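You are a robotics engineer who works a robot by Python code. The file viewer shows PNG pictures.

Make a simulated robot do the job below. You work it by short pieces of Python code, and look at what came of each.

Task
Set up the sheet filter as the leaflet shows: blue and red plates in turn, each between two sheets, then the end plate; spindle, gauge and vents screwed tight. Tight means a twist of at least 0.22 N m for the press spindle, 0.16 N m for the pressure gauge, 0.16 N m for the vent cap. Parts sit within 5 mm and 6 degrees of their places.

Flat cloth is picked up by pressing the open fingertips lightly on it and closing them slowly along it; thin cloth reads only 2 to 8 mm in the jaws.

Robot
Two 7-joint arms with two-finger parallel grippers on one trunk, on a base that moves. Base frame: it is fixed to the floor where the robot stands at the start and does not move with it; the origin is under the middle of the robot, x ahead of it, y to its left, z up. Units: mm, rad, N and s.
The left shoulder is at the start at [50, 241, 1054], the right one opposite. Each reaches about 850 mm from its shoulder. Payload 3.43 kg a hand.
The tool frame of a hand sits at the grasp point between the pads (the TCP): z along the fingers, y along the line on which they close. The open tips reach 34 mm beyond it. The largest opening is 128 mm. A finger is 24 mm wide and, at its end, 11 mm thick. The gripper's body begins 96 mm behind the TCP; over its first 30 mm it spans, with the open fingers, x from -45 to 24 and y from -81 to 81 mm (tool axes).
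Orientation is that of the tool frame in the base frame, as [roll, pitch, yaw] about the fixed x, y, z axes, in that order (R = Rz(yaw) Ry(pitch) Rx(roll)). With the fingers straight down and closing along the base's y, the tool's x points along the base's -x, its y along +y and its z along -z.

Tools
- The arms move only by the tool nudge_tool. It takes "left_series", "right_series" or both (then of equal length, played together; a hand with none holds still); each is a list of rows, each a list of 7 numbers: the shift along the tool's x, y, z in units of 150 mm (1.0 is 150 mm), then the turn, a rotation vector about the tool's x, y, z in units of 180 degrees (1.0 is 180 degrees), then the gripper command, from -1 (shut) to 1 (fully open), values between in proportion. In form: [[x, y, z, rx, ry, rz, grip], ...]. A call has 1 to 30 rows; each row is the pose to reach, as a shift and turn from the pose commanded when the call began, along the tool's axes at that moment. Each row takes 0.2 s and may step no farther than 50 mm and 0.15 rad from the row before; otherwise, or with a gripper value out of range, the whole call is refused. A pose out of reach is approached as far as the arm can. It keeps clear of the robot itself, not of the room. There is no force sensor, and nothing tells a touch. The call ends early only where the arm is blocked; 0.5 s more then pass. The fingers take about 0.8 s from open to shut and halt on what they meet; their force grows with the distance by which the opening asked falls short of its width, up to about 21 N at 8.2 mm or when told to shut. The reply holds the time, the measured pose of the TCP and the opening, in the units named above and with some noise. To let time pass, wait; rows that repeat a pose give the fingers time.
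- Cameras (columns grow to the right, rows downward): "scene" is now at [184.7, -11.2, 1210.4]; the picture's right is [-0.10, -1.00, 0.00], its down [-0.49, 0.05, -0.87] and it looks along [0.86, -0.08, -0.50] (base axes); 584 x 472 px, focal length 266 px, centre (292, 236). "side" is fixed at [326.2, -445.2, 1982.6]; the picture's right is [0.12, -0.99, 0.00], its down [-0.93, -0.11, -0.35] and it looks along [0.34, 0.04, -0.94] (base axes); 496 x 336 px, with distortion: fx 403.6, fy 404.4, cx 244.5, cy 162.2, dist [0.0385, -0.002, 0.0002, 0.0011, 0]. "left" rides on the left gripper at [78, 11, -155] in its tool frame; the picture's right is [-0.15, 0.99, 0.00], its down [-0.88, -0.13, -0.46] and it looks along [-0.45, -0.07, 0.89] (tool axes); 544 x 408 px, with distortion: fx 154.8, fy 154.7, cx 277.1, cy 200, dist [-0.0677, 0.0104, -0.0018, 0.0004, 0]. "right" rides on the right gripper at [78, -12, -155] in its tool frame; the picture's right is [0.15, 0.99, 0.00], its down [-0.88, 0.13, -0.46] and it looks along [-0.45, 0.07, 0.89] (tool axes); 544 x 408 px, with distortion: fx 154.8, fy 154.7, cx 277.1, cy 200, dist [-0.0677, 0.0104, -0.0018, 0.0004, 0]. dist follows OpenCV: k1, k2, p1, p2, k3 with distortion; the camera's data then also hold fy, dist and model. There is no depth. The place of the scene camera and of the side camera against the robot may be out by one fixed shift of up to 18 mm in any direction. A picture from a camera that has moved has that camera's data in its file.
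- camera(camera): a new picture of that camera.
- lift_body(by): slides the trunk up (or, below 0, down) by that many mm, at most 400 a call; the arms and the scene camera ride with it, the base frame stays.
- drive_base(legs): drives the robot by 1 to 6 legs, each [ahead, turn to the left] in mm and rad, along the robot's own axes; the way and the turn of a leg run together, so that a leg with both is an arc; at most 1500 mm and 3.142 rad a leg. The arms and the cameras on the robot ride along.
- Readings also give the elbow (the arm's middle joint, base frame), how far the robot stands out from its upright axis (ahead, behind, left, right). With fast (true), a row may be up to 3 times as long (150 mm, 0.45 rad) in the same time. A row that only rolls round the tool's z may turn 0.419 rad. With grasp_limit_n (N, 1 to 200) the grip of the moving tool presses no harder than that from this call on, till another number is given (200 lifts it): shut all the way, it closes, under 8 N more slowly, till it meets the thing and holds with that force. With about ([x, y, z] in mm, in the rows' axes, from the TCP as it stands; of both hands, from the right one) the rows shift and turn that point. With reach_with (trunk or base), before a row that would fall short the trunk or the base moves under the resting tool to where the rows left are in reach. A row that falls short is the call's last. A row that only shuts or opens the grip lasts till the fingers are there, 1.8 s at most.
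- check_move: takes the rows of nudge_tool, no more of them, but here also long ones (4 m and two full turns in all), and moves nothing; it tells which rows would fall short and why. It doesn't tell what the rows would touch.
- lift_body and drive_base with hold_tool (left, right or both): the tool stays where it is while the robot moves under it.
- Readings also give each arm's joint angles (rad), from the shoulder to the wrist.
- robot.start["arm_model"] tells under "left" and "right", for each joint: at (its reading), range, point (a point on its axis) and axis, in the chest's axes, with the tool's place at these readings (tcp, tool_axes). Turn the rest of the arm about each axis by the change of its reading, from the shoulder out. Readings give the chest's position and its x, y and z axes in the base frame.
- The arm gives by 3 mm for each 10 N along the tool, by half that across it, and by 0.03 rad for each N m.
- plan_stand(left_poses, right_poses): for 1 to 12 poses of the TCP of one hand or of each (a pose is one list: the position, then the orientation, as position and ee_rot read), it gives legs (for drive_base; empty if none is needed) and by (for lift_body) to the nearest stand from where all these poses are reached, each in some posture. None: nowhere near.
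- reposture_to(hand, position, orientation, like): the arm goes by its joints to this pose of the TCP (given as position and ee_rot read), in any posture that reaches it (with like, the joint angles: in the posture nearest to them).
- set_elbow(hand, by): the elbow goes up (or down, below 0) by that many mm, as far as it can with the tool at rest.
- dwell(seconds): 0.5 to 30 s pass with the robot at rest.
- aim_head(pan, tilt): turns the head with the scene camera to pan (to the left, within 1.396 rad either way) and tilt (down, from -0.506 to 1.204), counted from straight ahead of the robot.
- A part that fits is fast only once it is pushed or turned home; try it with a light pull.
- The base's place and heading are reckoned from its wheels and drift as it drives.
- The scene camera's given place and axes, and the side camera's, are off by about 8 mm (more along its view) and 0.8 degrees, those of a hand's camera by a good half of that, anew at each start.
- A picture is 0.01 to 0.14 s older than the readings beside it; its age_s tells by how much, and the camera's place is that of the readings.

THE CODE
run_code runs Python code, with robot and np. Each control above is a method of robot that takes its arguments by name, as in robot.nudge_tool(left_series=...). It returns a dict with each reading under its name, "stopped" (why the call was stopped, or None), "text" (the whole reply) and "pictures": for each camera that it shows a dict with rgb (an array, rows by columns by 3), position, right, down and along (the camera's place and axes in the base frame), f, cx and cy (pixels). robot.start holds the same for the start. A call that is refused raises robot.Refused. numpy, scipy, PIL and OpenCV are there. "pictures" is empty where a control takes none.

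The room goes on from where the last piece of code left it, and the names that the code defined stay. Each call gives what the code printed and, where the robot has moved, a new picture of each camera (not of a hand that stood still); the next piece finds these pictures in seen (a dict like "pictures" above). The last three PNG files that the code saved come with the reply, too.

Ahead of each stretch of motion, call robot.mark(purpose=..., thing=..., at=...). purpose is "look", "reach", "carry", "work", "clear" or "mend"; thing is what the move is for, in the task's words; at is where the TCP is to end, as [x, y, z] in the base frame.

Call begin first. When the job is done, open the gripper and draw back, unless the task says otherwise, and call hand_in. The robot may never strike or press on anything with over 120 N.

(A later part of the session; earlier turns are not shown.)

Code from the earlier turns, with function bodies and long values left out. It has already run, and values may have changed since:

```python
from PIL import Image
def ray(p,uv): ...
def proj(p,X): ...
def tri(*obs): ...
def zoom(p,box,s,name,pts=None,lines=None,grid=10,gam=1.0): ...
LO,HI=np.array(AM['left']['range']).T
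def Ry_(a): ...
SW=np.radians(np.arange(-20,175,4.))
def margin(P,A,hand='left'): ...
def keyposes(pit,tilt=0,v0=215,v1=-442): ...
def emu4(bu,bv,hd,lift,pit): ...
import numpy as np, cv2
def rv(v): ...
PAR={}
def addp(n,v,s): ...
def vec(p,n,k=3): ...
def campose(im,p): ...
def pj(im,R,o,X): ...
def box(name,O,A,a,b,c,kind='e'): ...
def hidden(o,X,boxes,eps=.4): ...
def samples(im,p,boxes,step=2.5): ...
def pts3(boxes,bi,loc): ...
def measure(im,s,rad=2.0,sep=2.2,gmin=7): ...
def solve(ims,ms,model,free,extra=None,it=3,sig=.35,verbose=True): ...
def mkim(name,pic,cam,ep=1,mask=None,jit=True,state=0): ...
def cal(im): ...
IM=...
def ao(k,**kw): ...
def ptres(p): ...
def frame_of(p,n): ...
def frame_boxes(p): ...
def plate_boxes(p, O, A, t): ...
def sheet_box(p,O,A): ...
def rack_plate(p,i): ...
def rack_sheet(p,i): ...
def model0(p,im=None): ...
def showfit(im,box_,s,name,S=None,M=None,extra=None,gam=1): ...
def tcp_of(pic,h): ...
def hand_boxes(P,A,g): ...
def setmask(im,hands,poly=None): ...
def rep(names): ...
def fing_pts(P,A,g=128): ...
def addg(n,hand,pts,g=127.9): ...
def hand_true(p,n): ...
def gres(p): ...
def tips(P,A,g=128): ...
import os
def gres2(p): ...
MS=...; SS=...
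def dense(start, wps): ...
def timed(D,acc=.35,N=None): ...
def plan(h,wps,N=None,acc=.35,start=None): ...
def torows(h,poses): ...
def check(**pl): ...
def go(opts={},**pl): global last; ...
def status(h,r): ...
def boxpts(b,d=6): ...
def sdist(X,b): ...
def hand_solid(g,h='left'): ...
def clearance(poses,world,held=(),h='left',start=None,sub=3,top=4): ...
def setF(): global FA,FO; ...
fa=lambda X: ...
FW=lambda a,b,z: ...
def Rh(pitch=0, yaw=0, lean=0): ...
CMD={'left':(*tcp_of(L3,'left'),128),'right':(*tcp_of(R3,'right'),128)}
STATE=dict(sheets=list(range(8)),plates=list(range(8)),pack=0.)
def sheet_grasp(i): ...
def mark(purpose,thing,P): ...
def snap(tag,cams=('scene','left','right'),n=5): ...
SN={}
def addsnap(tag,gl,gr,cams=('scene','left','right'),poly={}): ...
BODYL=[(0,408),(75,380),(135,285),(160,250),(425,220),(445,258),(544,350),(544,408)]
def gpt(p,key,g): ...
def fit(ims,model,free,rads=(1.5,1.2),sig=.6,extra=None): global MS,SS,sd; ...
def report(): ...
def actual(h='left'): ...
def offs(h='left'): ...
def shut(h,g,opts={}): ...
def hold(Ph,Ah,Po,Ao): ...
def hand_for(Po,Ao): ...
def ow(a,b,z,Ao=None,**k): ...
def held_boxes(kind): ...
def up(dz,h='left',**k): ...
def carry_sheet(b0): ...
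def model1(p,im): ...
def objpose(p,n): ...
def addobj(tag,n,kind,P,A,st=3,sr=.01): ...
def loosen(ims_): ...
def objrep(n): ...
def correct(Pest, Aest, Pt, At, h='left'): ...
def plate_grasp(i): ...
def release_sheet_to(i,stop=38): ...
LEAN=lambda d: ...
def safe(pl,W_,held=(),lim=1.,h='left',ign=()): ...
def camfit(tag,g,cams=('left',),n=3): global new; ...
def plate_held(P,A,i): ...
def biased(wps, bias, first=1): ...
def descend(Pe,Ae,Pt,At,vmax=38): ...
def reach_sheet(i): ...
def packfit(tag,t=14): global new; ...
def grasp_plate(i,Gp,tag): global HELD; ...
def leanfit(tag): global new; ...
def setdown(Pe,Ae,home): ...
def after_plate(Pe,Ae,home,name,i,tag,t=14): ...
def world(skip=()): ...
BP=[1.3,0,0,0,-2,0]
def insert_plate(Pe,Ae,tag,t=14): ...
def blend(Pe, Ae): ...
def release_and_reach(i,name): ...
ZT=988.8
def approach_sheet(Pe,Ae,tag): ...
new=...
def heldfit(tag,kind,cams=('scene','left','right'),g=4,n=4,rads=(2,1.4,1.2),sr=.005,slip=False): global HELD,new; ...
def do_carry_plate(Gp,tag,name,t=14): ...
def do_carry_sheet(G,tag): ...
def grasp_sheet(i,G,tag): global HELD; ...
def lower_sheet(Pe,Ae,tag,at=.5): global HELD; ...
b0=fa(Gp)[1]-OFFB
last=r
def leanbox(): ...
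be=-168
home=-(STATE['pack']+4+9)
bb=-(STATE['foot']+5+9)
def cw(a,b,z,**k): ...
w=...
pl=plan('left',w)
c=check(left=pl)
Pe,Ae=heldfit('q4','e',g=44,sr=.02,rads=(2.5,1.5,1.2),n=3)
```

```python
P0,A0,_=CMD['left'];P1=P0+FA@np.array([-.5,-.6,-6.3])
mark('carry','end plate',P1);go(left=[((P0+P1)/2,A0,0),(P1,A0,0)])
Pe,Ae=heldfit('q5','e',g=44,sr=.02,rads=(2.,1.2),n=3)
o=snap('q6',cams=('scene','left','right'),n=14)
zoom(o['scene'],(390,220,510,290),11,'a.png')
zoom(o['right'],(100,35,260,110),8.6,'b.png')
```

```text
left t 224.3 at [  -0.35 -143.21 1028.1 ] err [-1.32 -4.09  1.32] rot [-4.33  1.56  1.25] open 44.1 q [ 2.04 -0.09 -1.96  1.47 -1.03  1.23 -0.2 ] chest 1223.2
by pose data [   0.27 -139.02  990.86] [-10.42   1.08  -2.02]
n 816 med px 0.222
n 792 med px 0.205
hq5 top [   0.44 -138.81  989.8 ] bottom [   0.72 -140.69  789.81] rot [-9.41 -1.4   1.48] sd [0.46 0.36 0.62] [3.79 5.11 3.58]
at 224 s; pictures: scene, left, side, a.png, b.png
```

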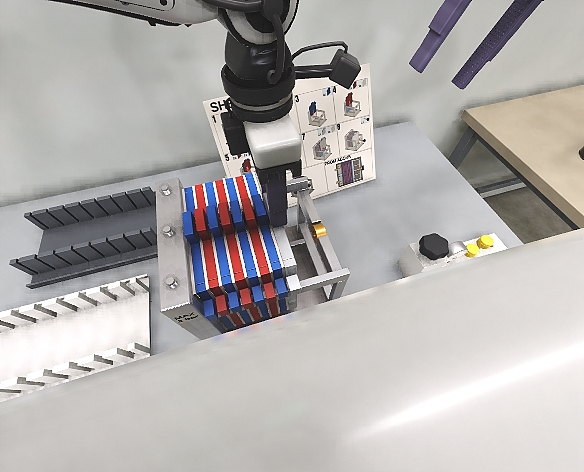

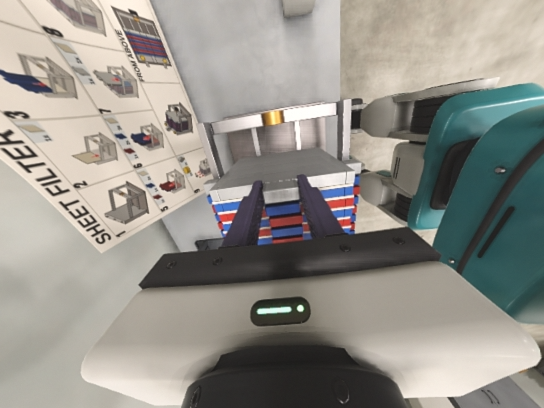

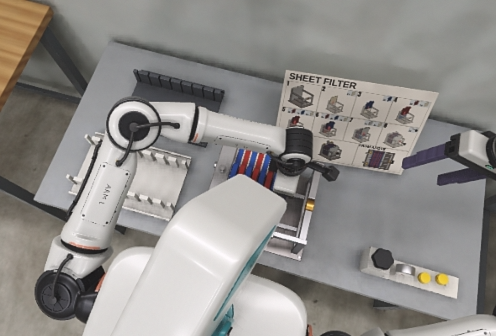

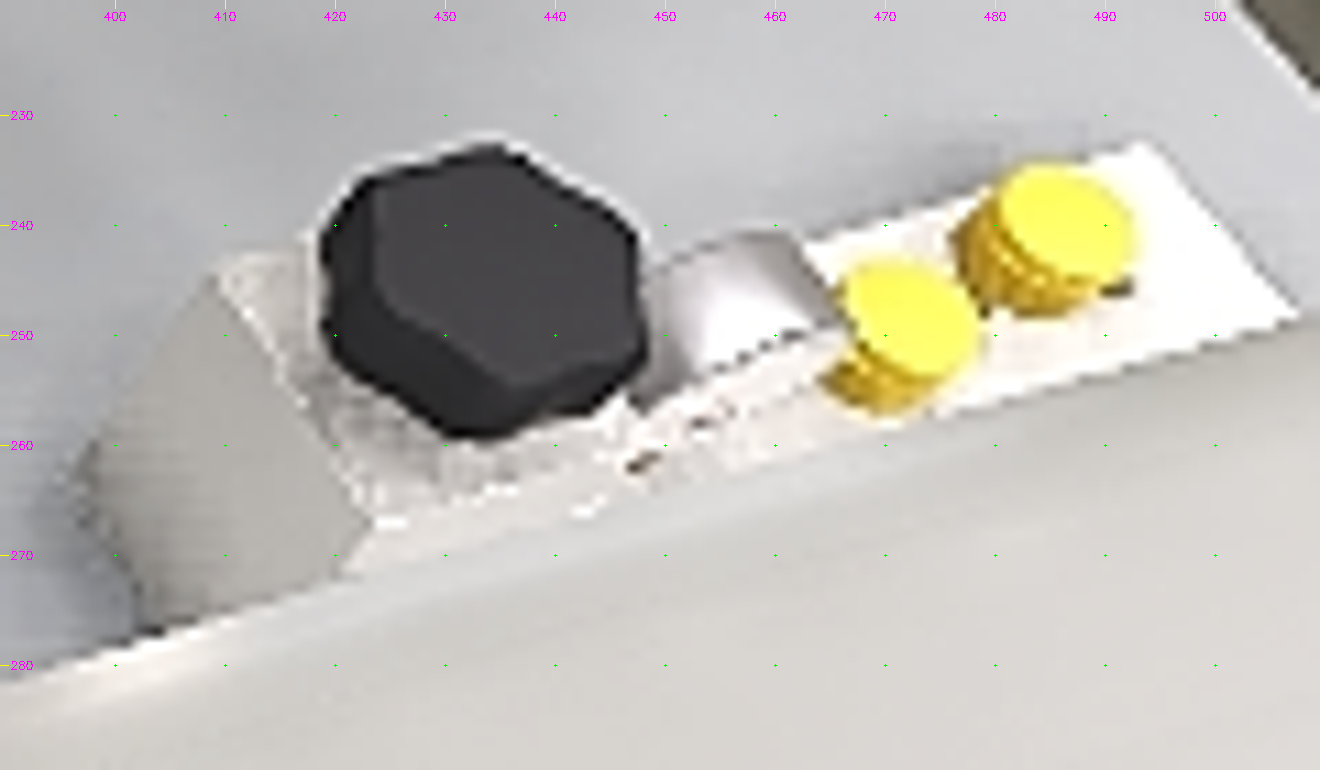

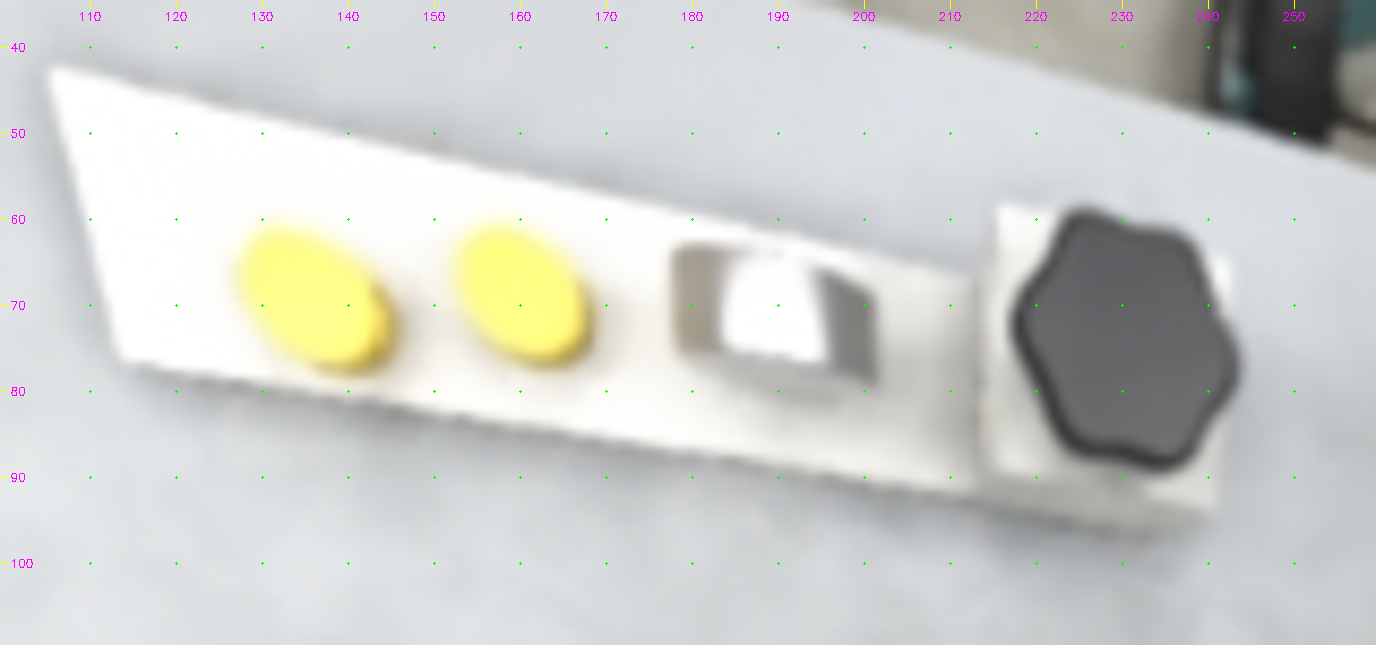

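```python
STATE['pack']=148.9;SN['q6']['state']['pack']=148.9
new=addsnap('q6',44,90,poly={'left':[BODYL]});fit(new,model1,loosen(new),(1.5,1.2))
cs,cr,cl,c0=cal(IM['q6scene']),cal(IM['q6right']),cal(IM['q6left']),cal(IM['S0'])
def T3(name,*ob):
    X,e=tri(*ob);print(name,fa(X),np.array(e).ravel());return fa(X)
T3('knob',(cs,(435.5,244)),(cr,(230.3,73.3)),(c0,(383,258)))
T3('cap1',(cs,(472.3,248.3)),(cr,(159.8,68.6)),(c0,(425.2,277.2)))
T3('cap2',(cs,(486.6,239.3)),(cr,(135,68.8)),(c0,(442.7,278.6)))
T3('block fl',(cs,(408.5,243.7)),(cr,(241,93.3)),(c0,(371,246.2)))
T3('block nl',(cs,(423.5,267)),(cr,(243,64.5)),(c0,(367.5,267)))
T3('strip fr',(cs,(493.5,232.3)),(cr,(113.3,76.5)),(c0,(458.7,277.8)))
T3('strip nr',(cs,(507.5,248)),(cr,(104.8,42)),(c0,(456.3,298.5)))
T3('gauge top',(cs,(459,246.5)),(cr,(189,69.5)),(c0,(406,268.5)))
c3,c2,cb=cal(IM['C3']),cal(IM['C2']),cal(IM['a6left'])
T3('stud far',(c3,(330.7,166.3)),(c2,(217.7,335)),(cal(IM['C0']),(423,183.5)),(c0,(230.7,138)))
T3('stud mid',(c3,(315.7,202.7)),(c2,(208.3,384)),(cal(IM['C0']),(438,198)),(c0,(221.5,167.5)))
T3('stud near',(c3,(297.5,246.3)),(c2,(194.7,457)),(c0,(212,199.5)))
a=[]
for n,bx in(('C0',(522,236,562,266)),('C3',(425,268,465,298)),('a1right',(296,113,336,143)),('b5left',(244,40,284,70)),('b6left',(238,4,278,34)),('a6left',(366,170,406,200))):
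    zoom(IM[n]['pic'],bx,11,'t.png',grid=5);a.append(np.array(Image.open('t.png')))
Image.fromarray(np.vstack([np.hstack(a[:3]),np.hstack(a[3:])])).save('a.png')
a=[]
for n,bx in(('b6left',(208,200,248,230)),('b6left',(264,196,304,226)),('b6left',(328,190,368,220)),('a6left',(205,100,245,130)),('a6left',(212,176,252,206)),('C3',(278,235,318,265))):
    zoom(IM[n]['pic'],bx,11,'t.png',grid=5);a.append(np.array(Image.open('t.png')))
Image.fromarray(np.vstack([np.hstack(a[:3]),np.hstack(a[3:])])).save('b.png');os.remove('t.png')
```

```text
n 565 med px 0.21
n 559 med px 0.209
knob [ -80.2  -450.79  864.49] [-0.1 -0.2  0.1  0.3  0.1  0.4]
cap1 [ -79.47 -600.91  768.14] [-0.2 -0.3 -0.8 -0.6 -0.5 -0.1]
cap2 [ -69.39 -648.98  769.61] [-0.1  0.  -0.4 -0.3 -0.2 -0.2]
block fl [ -50.37 -420.73  833.39] [ 0.6 -0.3 -0.3  0.1 -0.8 -0. ]
block nl [-109.39 -420.02  835.38] [ 0.5 -0.5 -0.4 -0.  -0.8 -0. ]
strip fr [ -49.7  -700.79  748.52] [ 0.   0.1 -1.  -0.6 -0.6 -0.5]
strip nr [-106.48 -695.65  756.35] [ 2.   1.6  0.1  0.4 -0.4 -1.8]
gauge top [ -80.77 -533.38  813.68] [-1.1 -0.3  0.5 -0.1  0.9  0.7]
stud far [  86.8    19.93 1010.23] [-0.1  0.1 -0.2  0.1 -0.4 -0.3  0.4  0.2]
stud mid [   2.3    19.96 1008.92] [-0.1 -0.   0.1  0.2 -0.6 -0.3  0.3  0.3]
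stud near [ -84.92   18.73 1013.74] [ 0.1  0.2 -0.1 -0.3 -0.   0. ]
at 224 s; pictures: a.png, b.png
```

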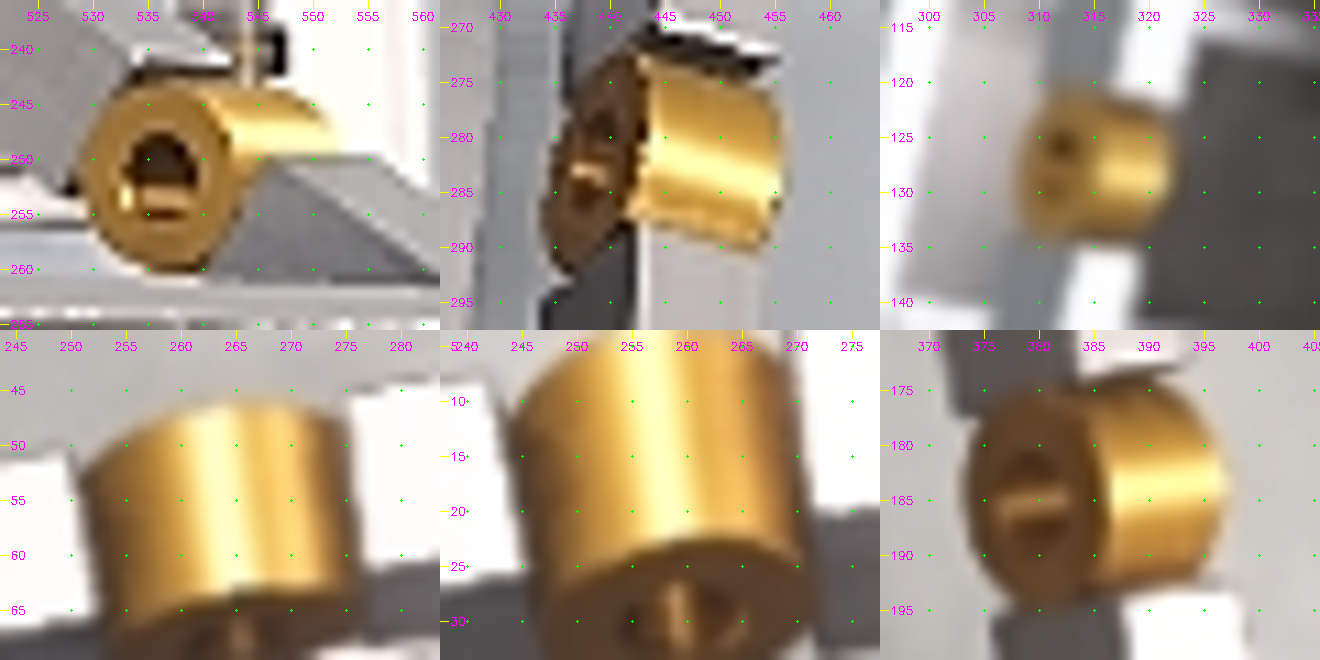

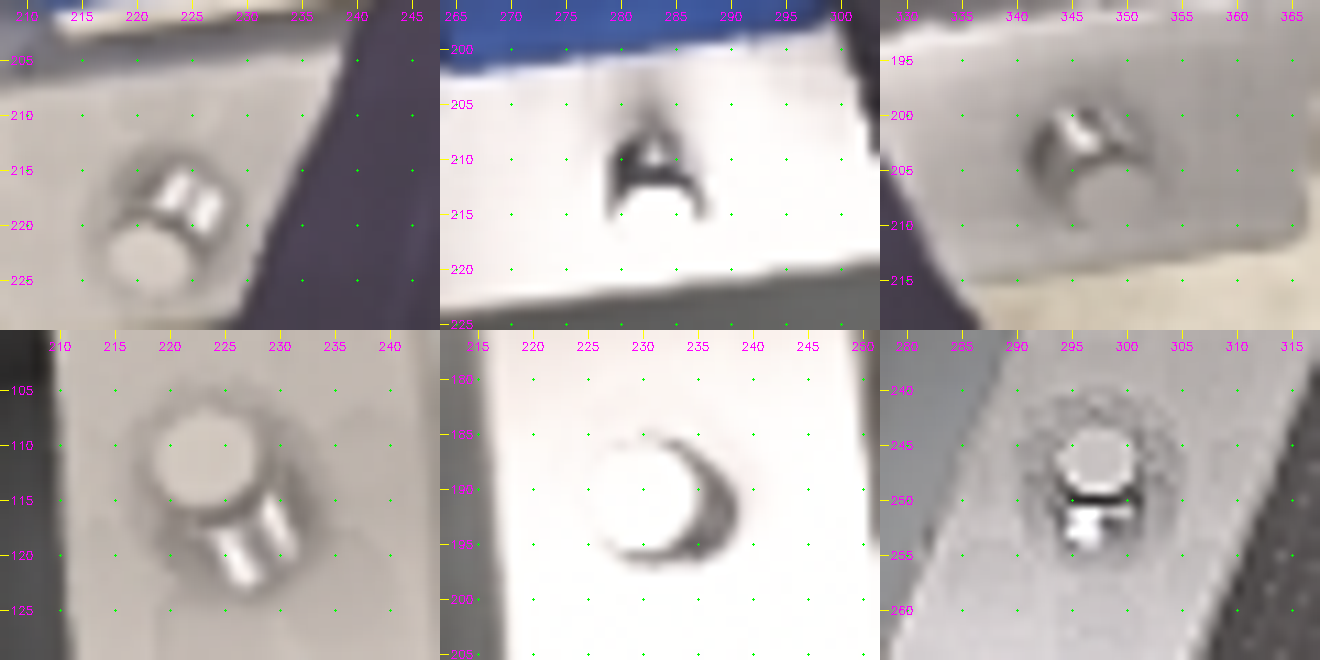

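```python
import inspect
s=open('ba.py').read()
print(s[:3500])
o=snap('r0',('scene','left','right','side'),6)
zoom(o['scene'],(0,0,584,472),2,'s.png',grid=0)
zoom(o['right'],(0,0,544,408),2,'r.png',grid=0)
zoom(o['side'],(0,0,496,336),2,'d.png',grid=0)
```

```text
import numpy as np, cv2
from scipy.spatial.transform import Rotation as Rot
from scipy.ndimage import map_coordinates, gaussian_filter
                if ax==1: combos=[(-1,1),(1,1)] if ol[2]>b['h'][2] else []
                else:
                    oa=2-ax;sb=1 if ol[1]>0 else -1;combos=[]
                    for s in(-1,1):
                        y=0 if s*ol[oa]>b['h'][oa] else sb
                        combos.append((y,s) if i==1 else (s,y))
            for s,t in combos:
                if not((s!=0 and s*ol[i]>b['h'][i]) or (t!=0 and t*ol[j]>b['h'][j])): continue
                l=np.zeros((2,3));l[:,i]=s;l[:,j]=t;l[:,ax]=[-1,1]
                E=b['c']+(l*b['h'])@b['A'].T
                if (((E-o)@R.T)[:,2]<20).any(): continue
                q=pj(im,R,o,E);L=np.linalg.norm(q[1]-q[0])
                if (L<3 and not(b['kind']=='r' and ax==1 and L>1.3)) or L>3000: continue
                n=max(1,int((L-3)/step)+1);m=min(1,3.2/L)
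                for tt in (np.linspace(-1+m,1-m,n) if n>1 else [0]):
                    ll=l[0].copy();ll[ax]=tt;out.append((bi,ax,*ll,bi*100+ax*10+(s+1)*3+t+1))
    if not out: return None
    out=np.array(out);bi=out[:,0].astype(int);ax=out[:,1].astype(int);loc=out[:,2:5];eid=out[:,5]
    X=pts3(boxes,bi,loc);D=np.array([boxes[b]['A'][:,a] for b,a in zip(bi,ax)])
    q=pj(im,R,o,X);t=pj(im,R,o,X+D*.5)-q;t/=np.linalg.norm(t,axis=1)[:,None];n=np.c_[-t[:,1],t[:,0]]
    H,Wd=im['rgb'].shape[:2];ok=(q[:,0]>4)&(q[:,0]<Wd-5)&(q[:,1]>4)&(q[:,1]<H-5)
    c=(X-o)@R.T;ok&=np.hypot(c[:,0],c[:,1])<2.2*c[:,2]
    ok&=~hidden(o,X,boxes)
    if im.get('mask') is not None:
        qi=np.clip(q.round().astype(int),0,[Wd-1,H-1]);ok&=im['mask'][qi[:,1],qi[:,0]]==0
    for k,b in enumerate(boxes):
        if b['kind']=='o': continue
    
(cam, n=8)
(p, box, s, name, pts=None, lines=None, grid=10, gam=1.0)
(*obs)
(p, X)
(p, uv, z)
(im)
at 224 s; pictures: s.png, r.png, d.png
```

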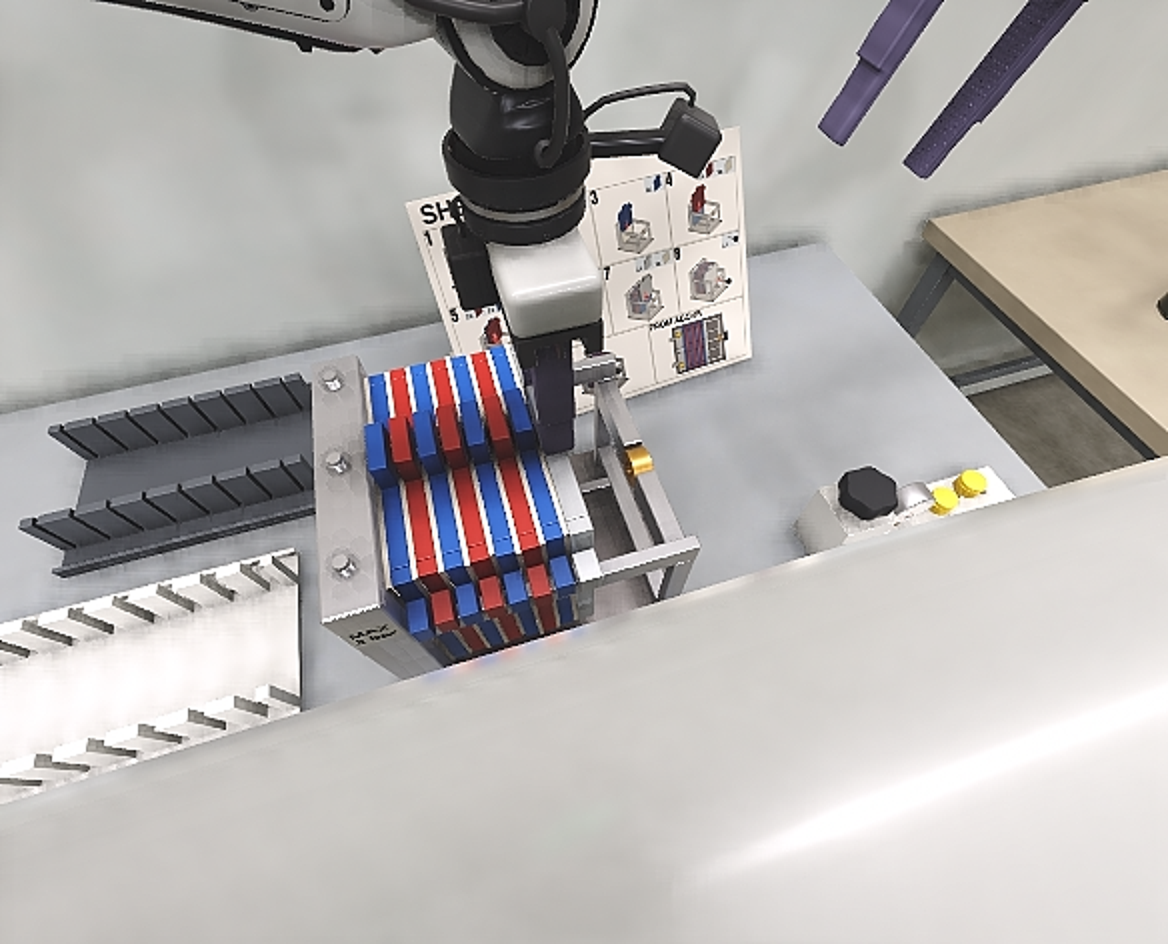

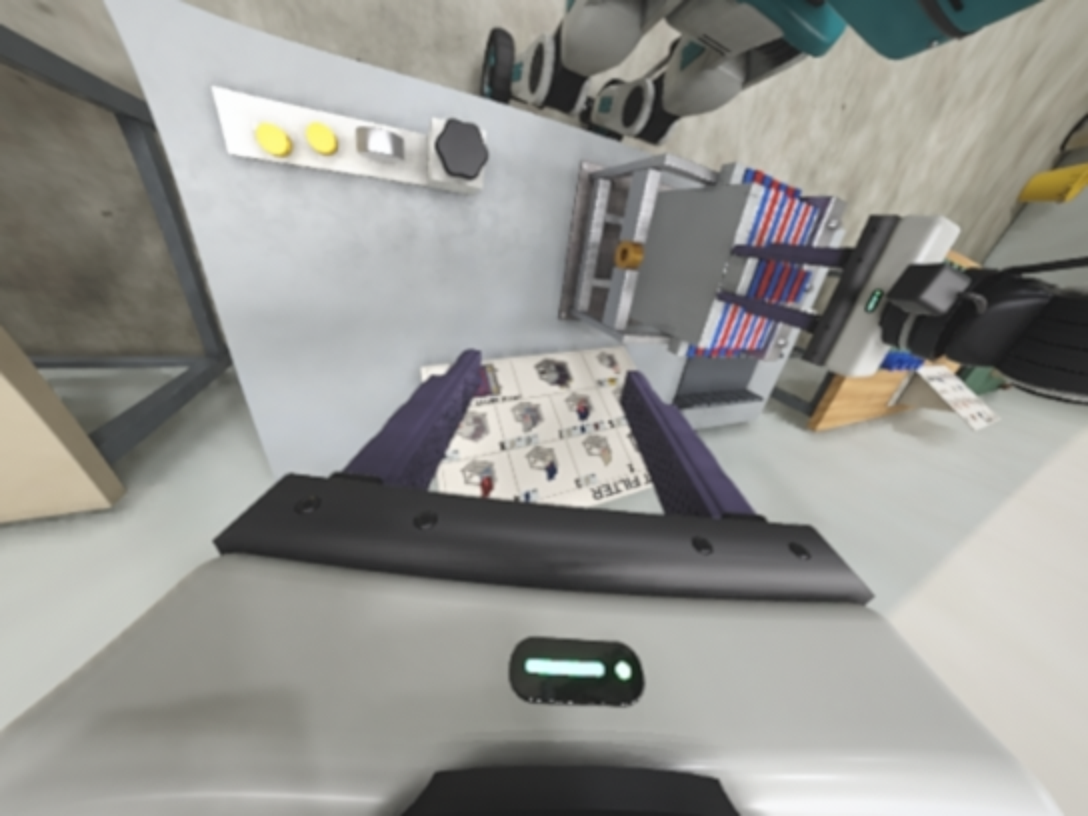

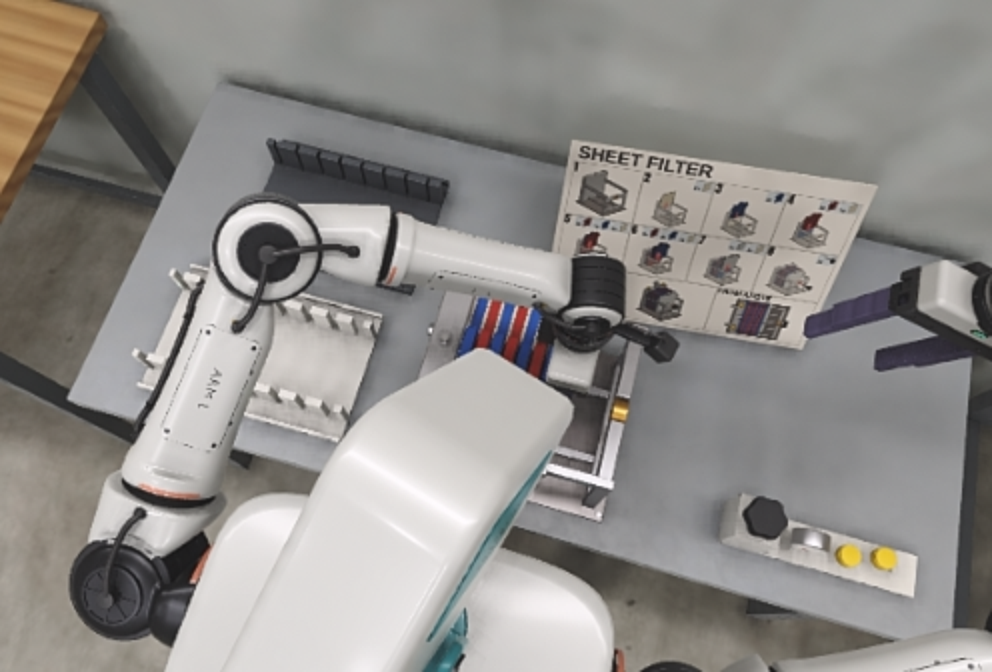

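```python
zoom(o['scene'],(310,105,385,195),11,'s.png',grid=0)
zoom(o['scene'],(390,222,515,285),9,'r.png',grid=0)
zoom(o['right'],(95,35,255,105),7,'d.png',grid=0)
```

```text
at 224 s; pictures: s.png, r.png, d.png
```

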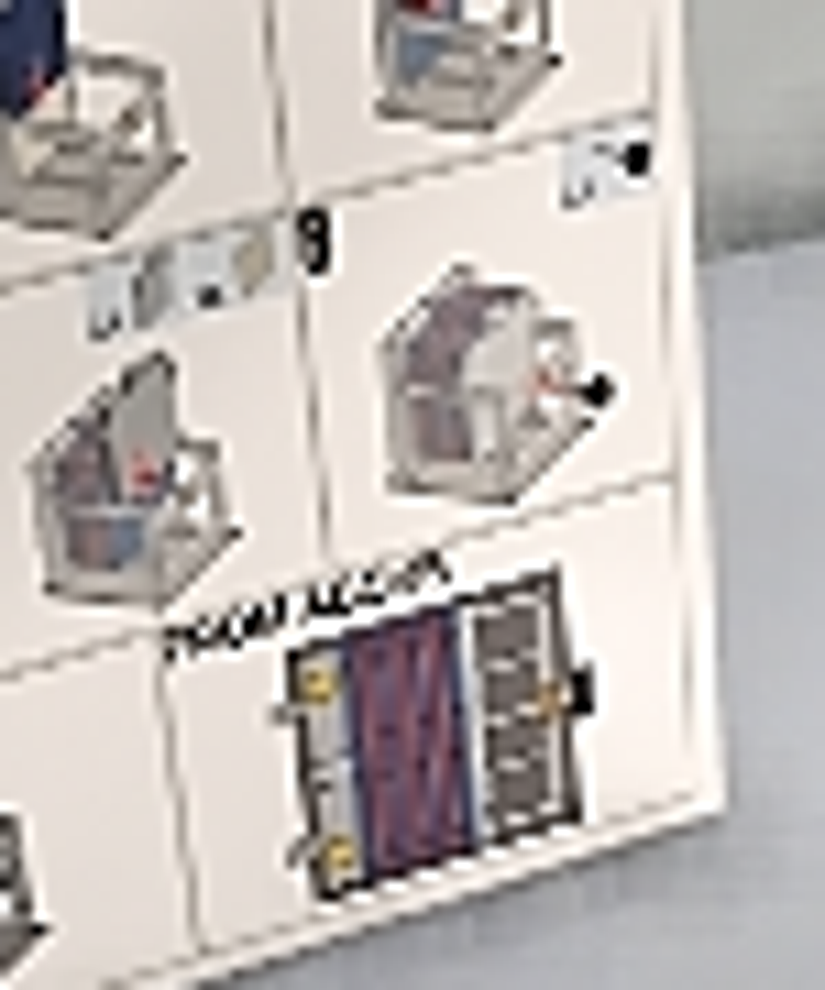

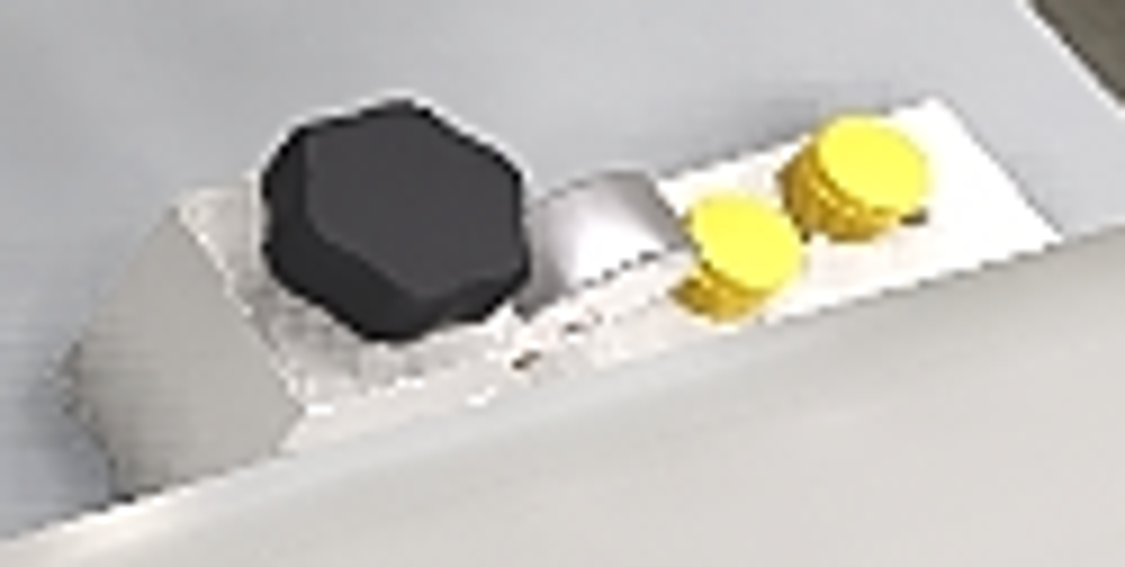

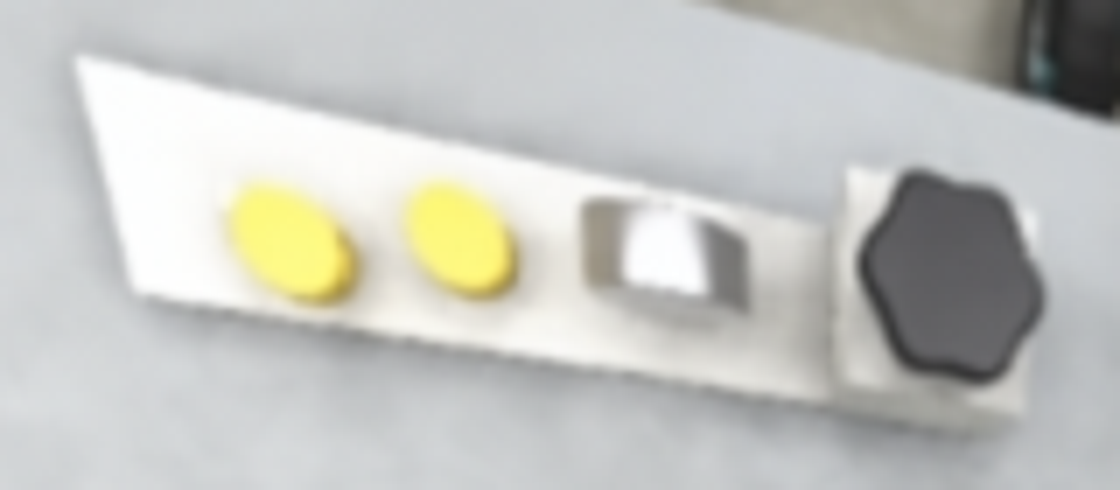

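```python
print(last['text'])
print(LO,HI,SW)
print({k:(v if not isinstance(v,dict) else '') for k,v in last.items() if k not in('text','pictures')})
print(robot.start['arm_model']['right'])
```

```text
time: 224.3
left_position: [616.7, -527.4, 1028.1]
left_ee_rot: [-3.142, -0.005, -1.734]
left_opening: 44.1
left_joint angles: [2.039, -0.089, -1.96, 1.473, -1.031, 1.227, -0.199]
left_elbow: [588.8, -237.4, 1356.2]
right_position: [645.4, -834.5, 1150.1]
right_ee_rot: [2.74, 0.001, 2.975]
right_opening: 90.1
right_joint angles: [1.885, 1.124, -1.552, 1.312, -1.112, 1.791, -2.829]
right_elbow: [345.4, -913.2, 1271.8]
left joints allow a turn about the tool's z of: [2.793, -1.92]
trunk travel left (down, up): [-394.0, 7.0]
robot x, y, heading: [234.0, -379.6, -0.162]
stands out: [523.0, 280.0, 295.0, 570.0]
chest position: [236.3, -378.1, 1223.2]
chest axes: [[0.987, -0.161, -0.0011], [0.161, 0.987, 0.0007], [0.001, -0.0009, 1.0]]
head pan, tilt: [-0.3, 0.998]
[-1.15 -0.4  -2.57  0.03 -2.86 -2.01 -3.  ] [2.97 2.57 2.57 2.51 2.86 2.01 3.  ] [-0.35 -0.28 -0.21 -0.14 -0.07  0.    0.07  0.14  0.21  0.28  0.35  0.42  0.49  0.56  0.63  0.7   0.77  0.84  0.91  0.98  1.05  1.12  1.19  1.26  1.33  1.4
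  1.47  1.54  1.61  1.68  1.75  1.82  1.88  1.95  2.02  2.09  2.16  2.23  2.3   2.37  2.44  2.51  2.58  2.65  2.72  2.79  2.86  2.93  3.  ]
{'stopped': None, 'time': 224.3, 'left_position': [616.7, -527.4, 1028.1], 'left_ee_rot': [-3.142, -0.005, -1.734], 'left_opening': 44.1, 'left_joint angles': [2.039, -0.089, -1.96, 1.473, -1.031, 1.227, -0.199], 'left_elbow': [588.8, -237.4, 1356.2], 'right_position': [645.4, -834.5, 1150.1], 'right_ee_rot': [2.74, 0.001, 2.975], 'right_opening': 90.1, 'right_joint angles': [1.885, 1.124, -1.552, 1.312, -1.112, 1.791, -2.829], 'right_elbow': [345.4, -913.2, 1271.8], "left joints allow a turn about the tool's z of": [2.793, -1.92], 'trunk travel left (down, up)': [-394.0, 7.0], 'robot x, y, heading': [234.0, -379.6, -0.162], 'stands out': [523.0, 280.0, 295.0, 570.0], 'chest position': [236.3, -378.1, 1223.2], 'chest axes': [[0.987, -0.161, -0.0011], [0.161, 0.987, 0.0007], [0.001, -0.0009, 1.0]], 'head pan, tilt': [-0.3, 0.998]}
{'at': [1.98688, 0.59079, -1.31703, 1.63468, -1.15611, 2.00992, -1.95756], 'range': [[-1.15192, 2.96706], [-0.40143, 2.56563], [-2.56563, 2.56563], [0.03491, 2.51327], [-2.86234, 2.86234], [-2.00713, 2.00713], [-3.00197, 3.00197]], 'point': [[50.0, -176.7, 0.0], [50.0, -241.1, 0.0], [120.6, -292.9, 31.2], [293.3, -397.7, 113.0], [341.9, -327.4, 161.1], [411.7, -156.5, 247.8], [411.6, -156.4, 192.8]], 'axis': [[0.0, -1.0, 0.0], [0.4042, 0.0, -0.9147], [0.7597, -0.557, 0.3357], [-0.5191, -0.2085, 0.8289], [0.3424, 0.8378, 0.4252], [-0.9259, 0.3778, 0.0012], [-0.0011, 0.0005, -1.0]], 'slides': [False, False, False, False, False, False, False], 'tcp': [411.4, -156.4, 11.8], 'tool_axes': [[-1.0, 0.0006, 0.0011], [0.0006, 1.0, 0.0005], [-0.0011, 0.0005, -1.0]]}
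at 224 s; pictures: none, as the robot has not moved
```

```python
ims=addsnap('r0',44,90)
PL,AL=tcp_of(o['left'],'left')
def drawboxes(pic,boxes,box_,s,name,gam=1,col=None):
    zoom(pic,box_,s,name,grid=0,gam=gam);a=np.array(Image.open(name))
    f=lambda q:(int(round((q[0]-box_[0]+.5)*s-.5)),int(round((q[1]-box_[1]+.5)*s-.5)))
    cols=[(255,0,0),(0,255,0),(0,128,255),(255,255,0),(255,0,255),(0,255,255)]
    for k,b in enumerate(boxes):
        for ax in range(3):
            i,j=[x for x in range(3) if x!=ax]
            for s1 in(-1,1):
                for s2 in(-1,1):
                    l=np.zeros((8,3));l[:,i]=s1;l[:,j]=s2;l[:,ax]=np.linspace(-1,1,8)
                    q=np.array([np.ravel(proj(pic,X)) for X in b['c']+(l*b['h'])@b['A'].T])
                    for u,v in zip(q[:-1],q[1:]):
                        if np.abs(np.r_[u,v]).max()<3000: cv2.line(a,f(u),f(v),col or cols[k%6],1)
    Image.fromarray(a).save(name)
hs=[dict(b,c=PL+AL@b['c'],A=AL) for b in hand_solid(44,'left')[4:]]
drawboxes(cal(IM['r0scene']),hs,(200,0,380,200),5,'s.png',gam=.7)
drawboxes(cal(IM['r0right']),hs,(380,90,544,220),6,'r.png',gam=.7)
```

```text
at 224 s; pictures: s.png, r.png
```

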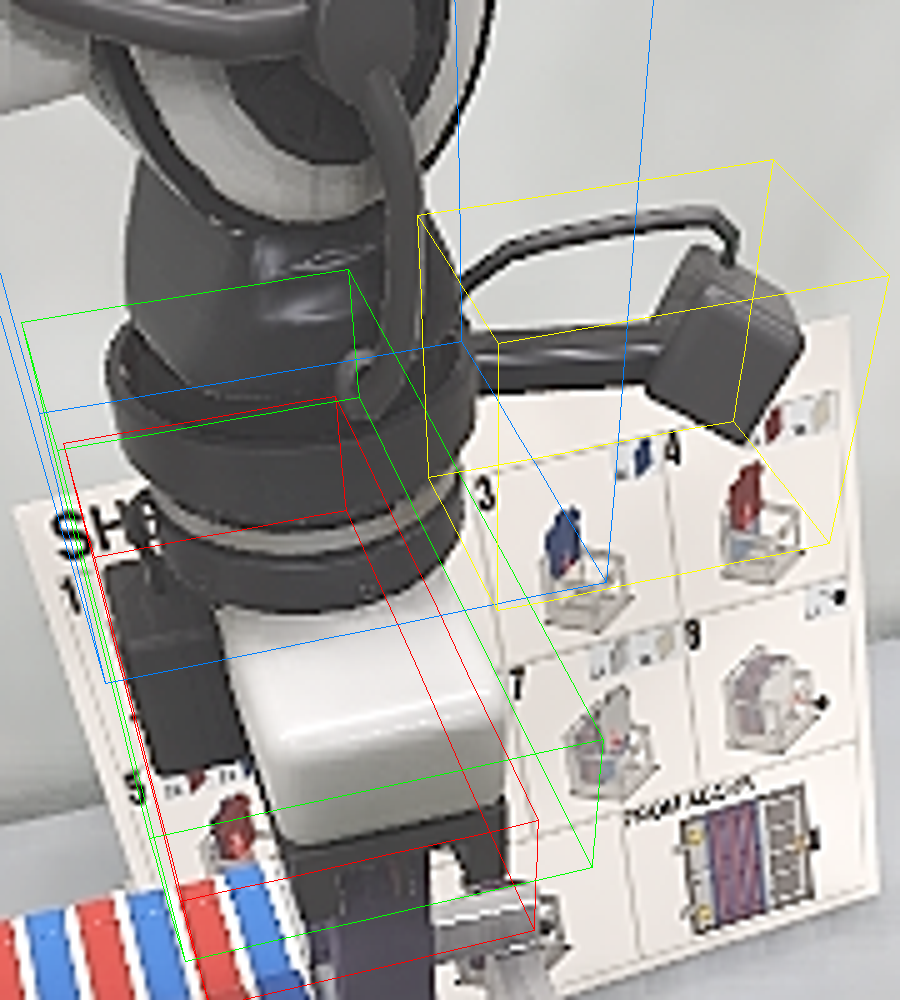

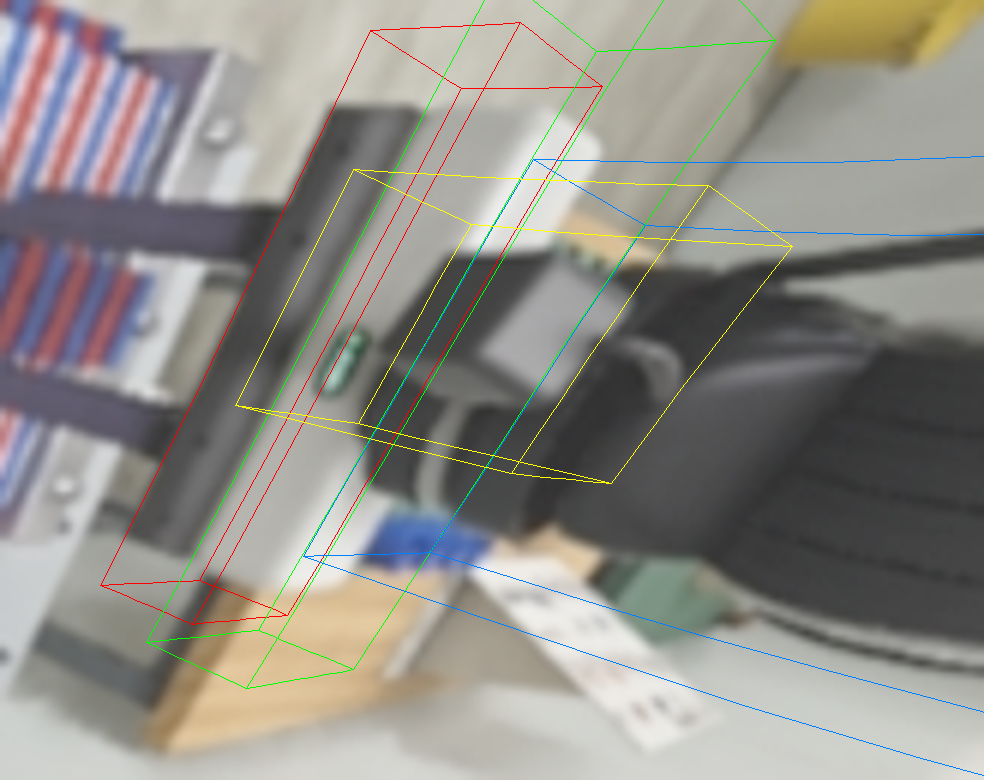

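```python
pr=cal(IM['r0right']);ps=cal(IM['r0scene'])
def unz(box_,s,q): return (box_[0]+(q[0]+.5)/s-.5,box_[1]+(q[1]+.5)/s-.5)
def onplane(pic,uv_,P0,n):
    r_=ray(pic,uv_)
    d=r_[1] if isinstance(r_,tuple) else r_
    o_=np.array(pic['position'],float);return o_+d*((P0-o_)@n)/(d@n)
bx=(380,90,544,220)
for nm,q in dict(j1=(420,108),j2=(203,578),t1=(535,108),t2=(285,590),b1=(330,106),b2=(125,540)).items():
    for x0 in (18,23):
        X=onplane(pr,unz(bx,6,q),PL+AL[:,0]*x0,AL[:,0]);print(nm,x0,(X-PL)@AL)
bs=(200,0,380,200)
for nm,q1,q2 in [('j1',(503,795),(420,108)),('camtop',(803,343),(480,352))]:
    X,e=tri((ps,unz(bs,5,q1)),(pr,unz(bx,6,q2)));print(nm,(X-PL)@AL,e)
for q in [(803,343),(740,445),(695,245),(645,380)]:
    for y0 in (-4,26):
        X=onplane(ps,unz(bs,5,q),PL+AL[:,1]*y0,AL[:,1]);print(q,y0,(X-PL)@AL)
for nm in ['C0','C3','a1right','a6left','b5left','b6left','r0right','r0scene','q6right','q6left']:
    p=cal(IM[nm]);print(nm,fa(np.array(p['position'])),np.ravel(proj(p,FW(0,-240,890))),np.ravel(proj(p,FW(-80,-451,864))))
```

```text
j1 18 [  18.     63.65 -113.15]
j1 23 [  23.     62.69 -115.11]
j2 18 [  18.    -68.14 -120.19]
j2 23 [  23.    -67.21 -122.05]
t1 18 [  18.     63.77 -135.68]
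t1 23 [  23.     62.82 -137.32]
t2 18 [  18.    -62.88 -141.19]
t2 23 [  23.    -62.02 -142.75]
b1 18 [ 18.    63.86 -92.56]
b1 23 [ 23.    62.9  -94.82]
b2 18 [ 18.   -65.78 -93.87]
b2 23 [ 23.   -64.88 -96.1 ]
j1 [  23.5    62.11 -115.79] [array([0.4, 0.5]), array([0.2, 0.4])]
camtop [ 100.67    8.39 -171.27] [array([-1.4, -4.9]), array([-2.8, -2.9])]
(803, 343) -4 [ 110.31   -4.   -159.66]
(803, 343) 26 [  93.16   26.   -175.74]
(740, 445) -4 [  99.3    -4.   -140.13]
(740, 445) 26 [  83.39   26.   -158.4 ]
(695, 245) -4 [  82.82   -4.   -181.71]
(695, 245) 26 [  68.75   26.   -195.32]
(645, 380) -4 [  74.94   -4.   -157.89]
(645, 380) 26 [  61.76   26.   -174.17]
C0 [-517.3   274.52 1211.43] [547.66 251.88] [691.15 289.99]
C3 [-260.99  -42.82 1333.06] [452.91 286.46] [588.35 384.5 ]
a1right [   1.61 -506.29 1285.25] [310.18 127.24] [231.24  75.29]
a6left [ -26.99  -25.07 1163.46] [391.35 183.58] [480.25 211.7 ]
b5left [  -8.61 -137.52 1183.98] [262.54  48.61] [ 319.82 -453.44]
b6left [  -8.17  -91.48 1184.24] [256.19   8.27] [  346.   -1406.31]
r0right [   2.92 -507.97 1282.2 ] [310.27 126.32] [230.92  73.42]
r0scene [-262.69  -96.85 1332.99] [325.4  231.08] [435.45 243.64]
q6right [   2.7  -507.71 1282.57] [309.65 126.49] [230.27  73.69]
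q6left [  -6.83 -216.97 1184.98] [271.14 108.22] [308.15 -89.19]
at 224 s; pictures: none, as the robot has not moved
```

```python
from PIL import Image
def circ(C,n,r,k=60):
    n=np.array(n,float);n/=np.linalg.norm(n);u=np.cross(n,[0.3,0.5,0.8]);u/=np.linalg.norm(u);v=np.cross(n,u)
    t=np.linspace(0,2*np.pi,k+1);return C+r*(np.outer(np.cos(t),u)+np.outer(np.sin(t),v))
def PJ(nm,X):
    im=IM[nm];return pj(im,*campose(im,PAR),np.atleast_2d(X))
def tile(names,X,half,S,curves=(),out='s.png',gam=1.,cols=3,dots=False):
    T=[]
    for nm in names:
        im=IM[nm];R,o_=campose(im,PAR);q=PJ(nm,X)[0];d=np.linalg.norm(X-o_);h=half*im['K'][0,0]/max(((X-o_)@R.T)[2],1)*1.0
        s=S/(2*h);M=np.array([[s,0,S/2-q[0]*s],[0,s,S/2-q[1]*s]])
        a=cv2.warpAffine(np.clip(255*(im['rgb']/255.)**gam,0,255).astype(np.uint8),M,(S,S),flags=cv2.INTER_CUBIC)
        for k,c in enumerate(curves):
            u=PJ(nm,c)*s+M[:,2];col=[(0,255,0),(255,0,0),(0,255,255),(255,0,255),(255,255,0)][k%5]
            if np.abs(u).max()>1e4: continue
            if dots:
                for x in u: cv2.circle(a,(int(round(x[0])),int(round(x[1]))),1,col,-1)
            else: cv2.polylines(a,[(u*16).round().astype(np.int32)],False,col,1,cv2.LINE_AA,4)
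        cv2.putText(a,f'{nm} {s:.1f}x',(4,14),0,.5,(255,0,255),1);T.append(a)
    while len(T)%cols: T.append(np.zeros_like(T[0]))
    Image.fromarray(np.vstack([np.hstack(T[i:i+cols]) for i in range(0,len(T),cols)])).save(out)
NB=FA[:,1]
cv=[circ(FW(0,b,890),NB,r,30) for b,r in[(-240,17),(-213,17),(-240,7.5)]]
nn=['C0','C3','a1right','r0right','r0scene','a6left','b5left','q6left','C1']
tile(nn,FW(0,-228,890),36,400,cv,dots=True)
tile(nn,FW(0,-228,890),36,400,[],out='r.png')
```

```text
at 224 s; pictures: s.png, r.png
```

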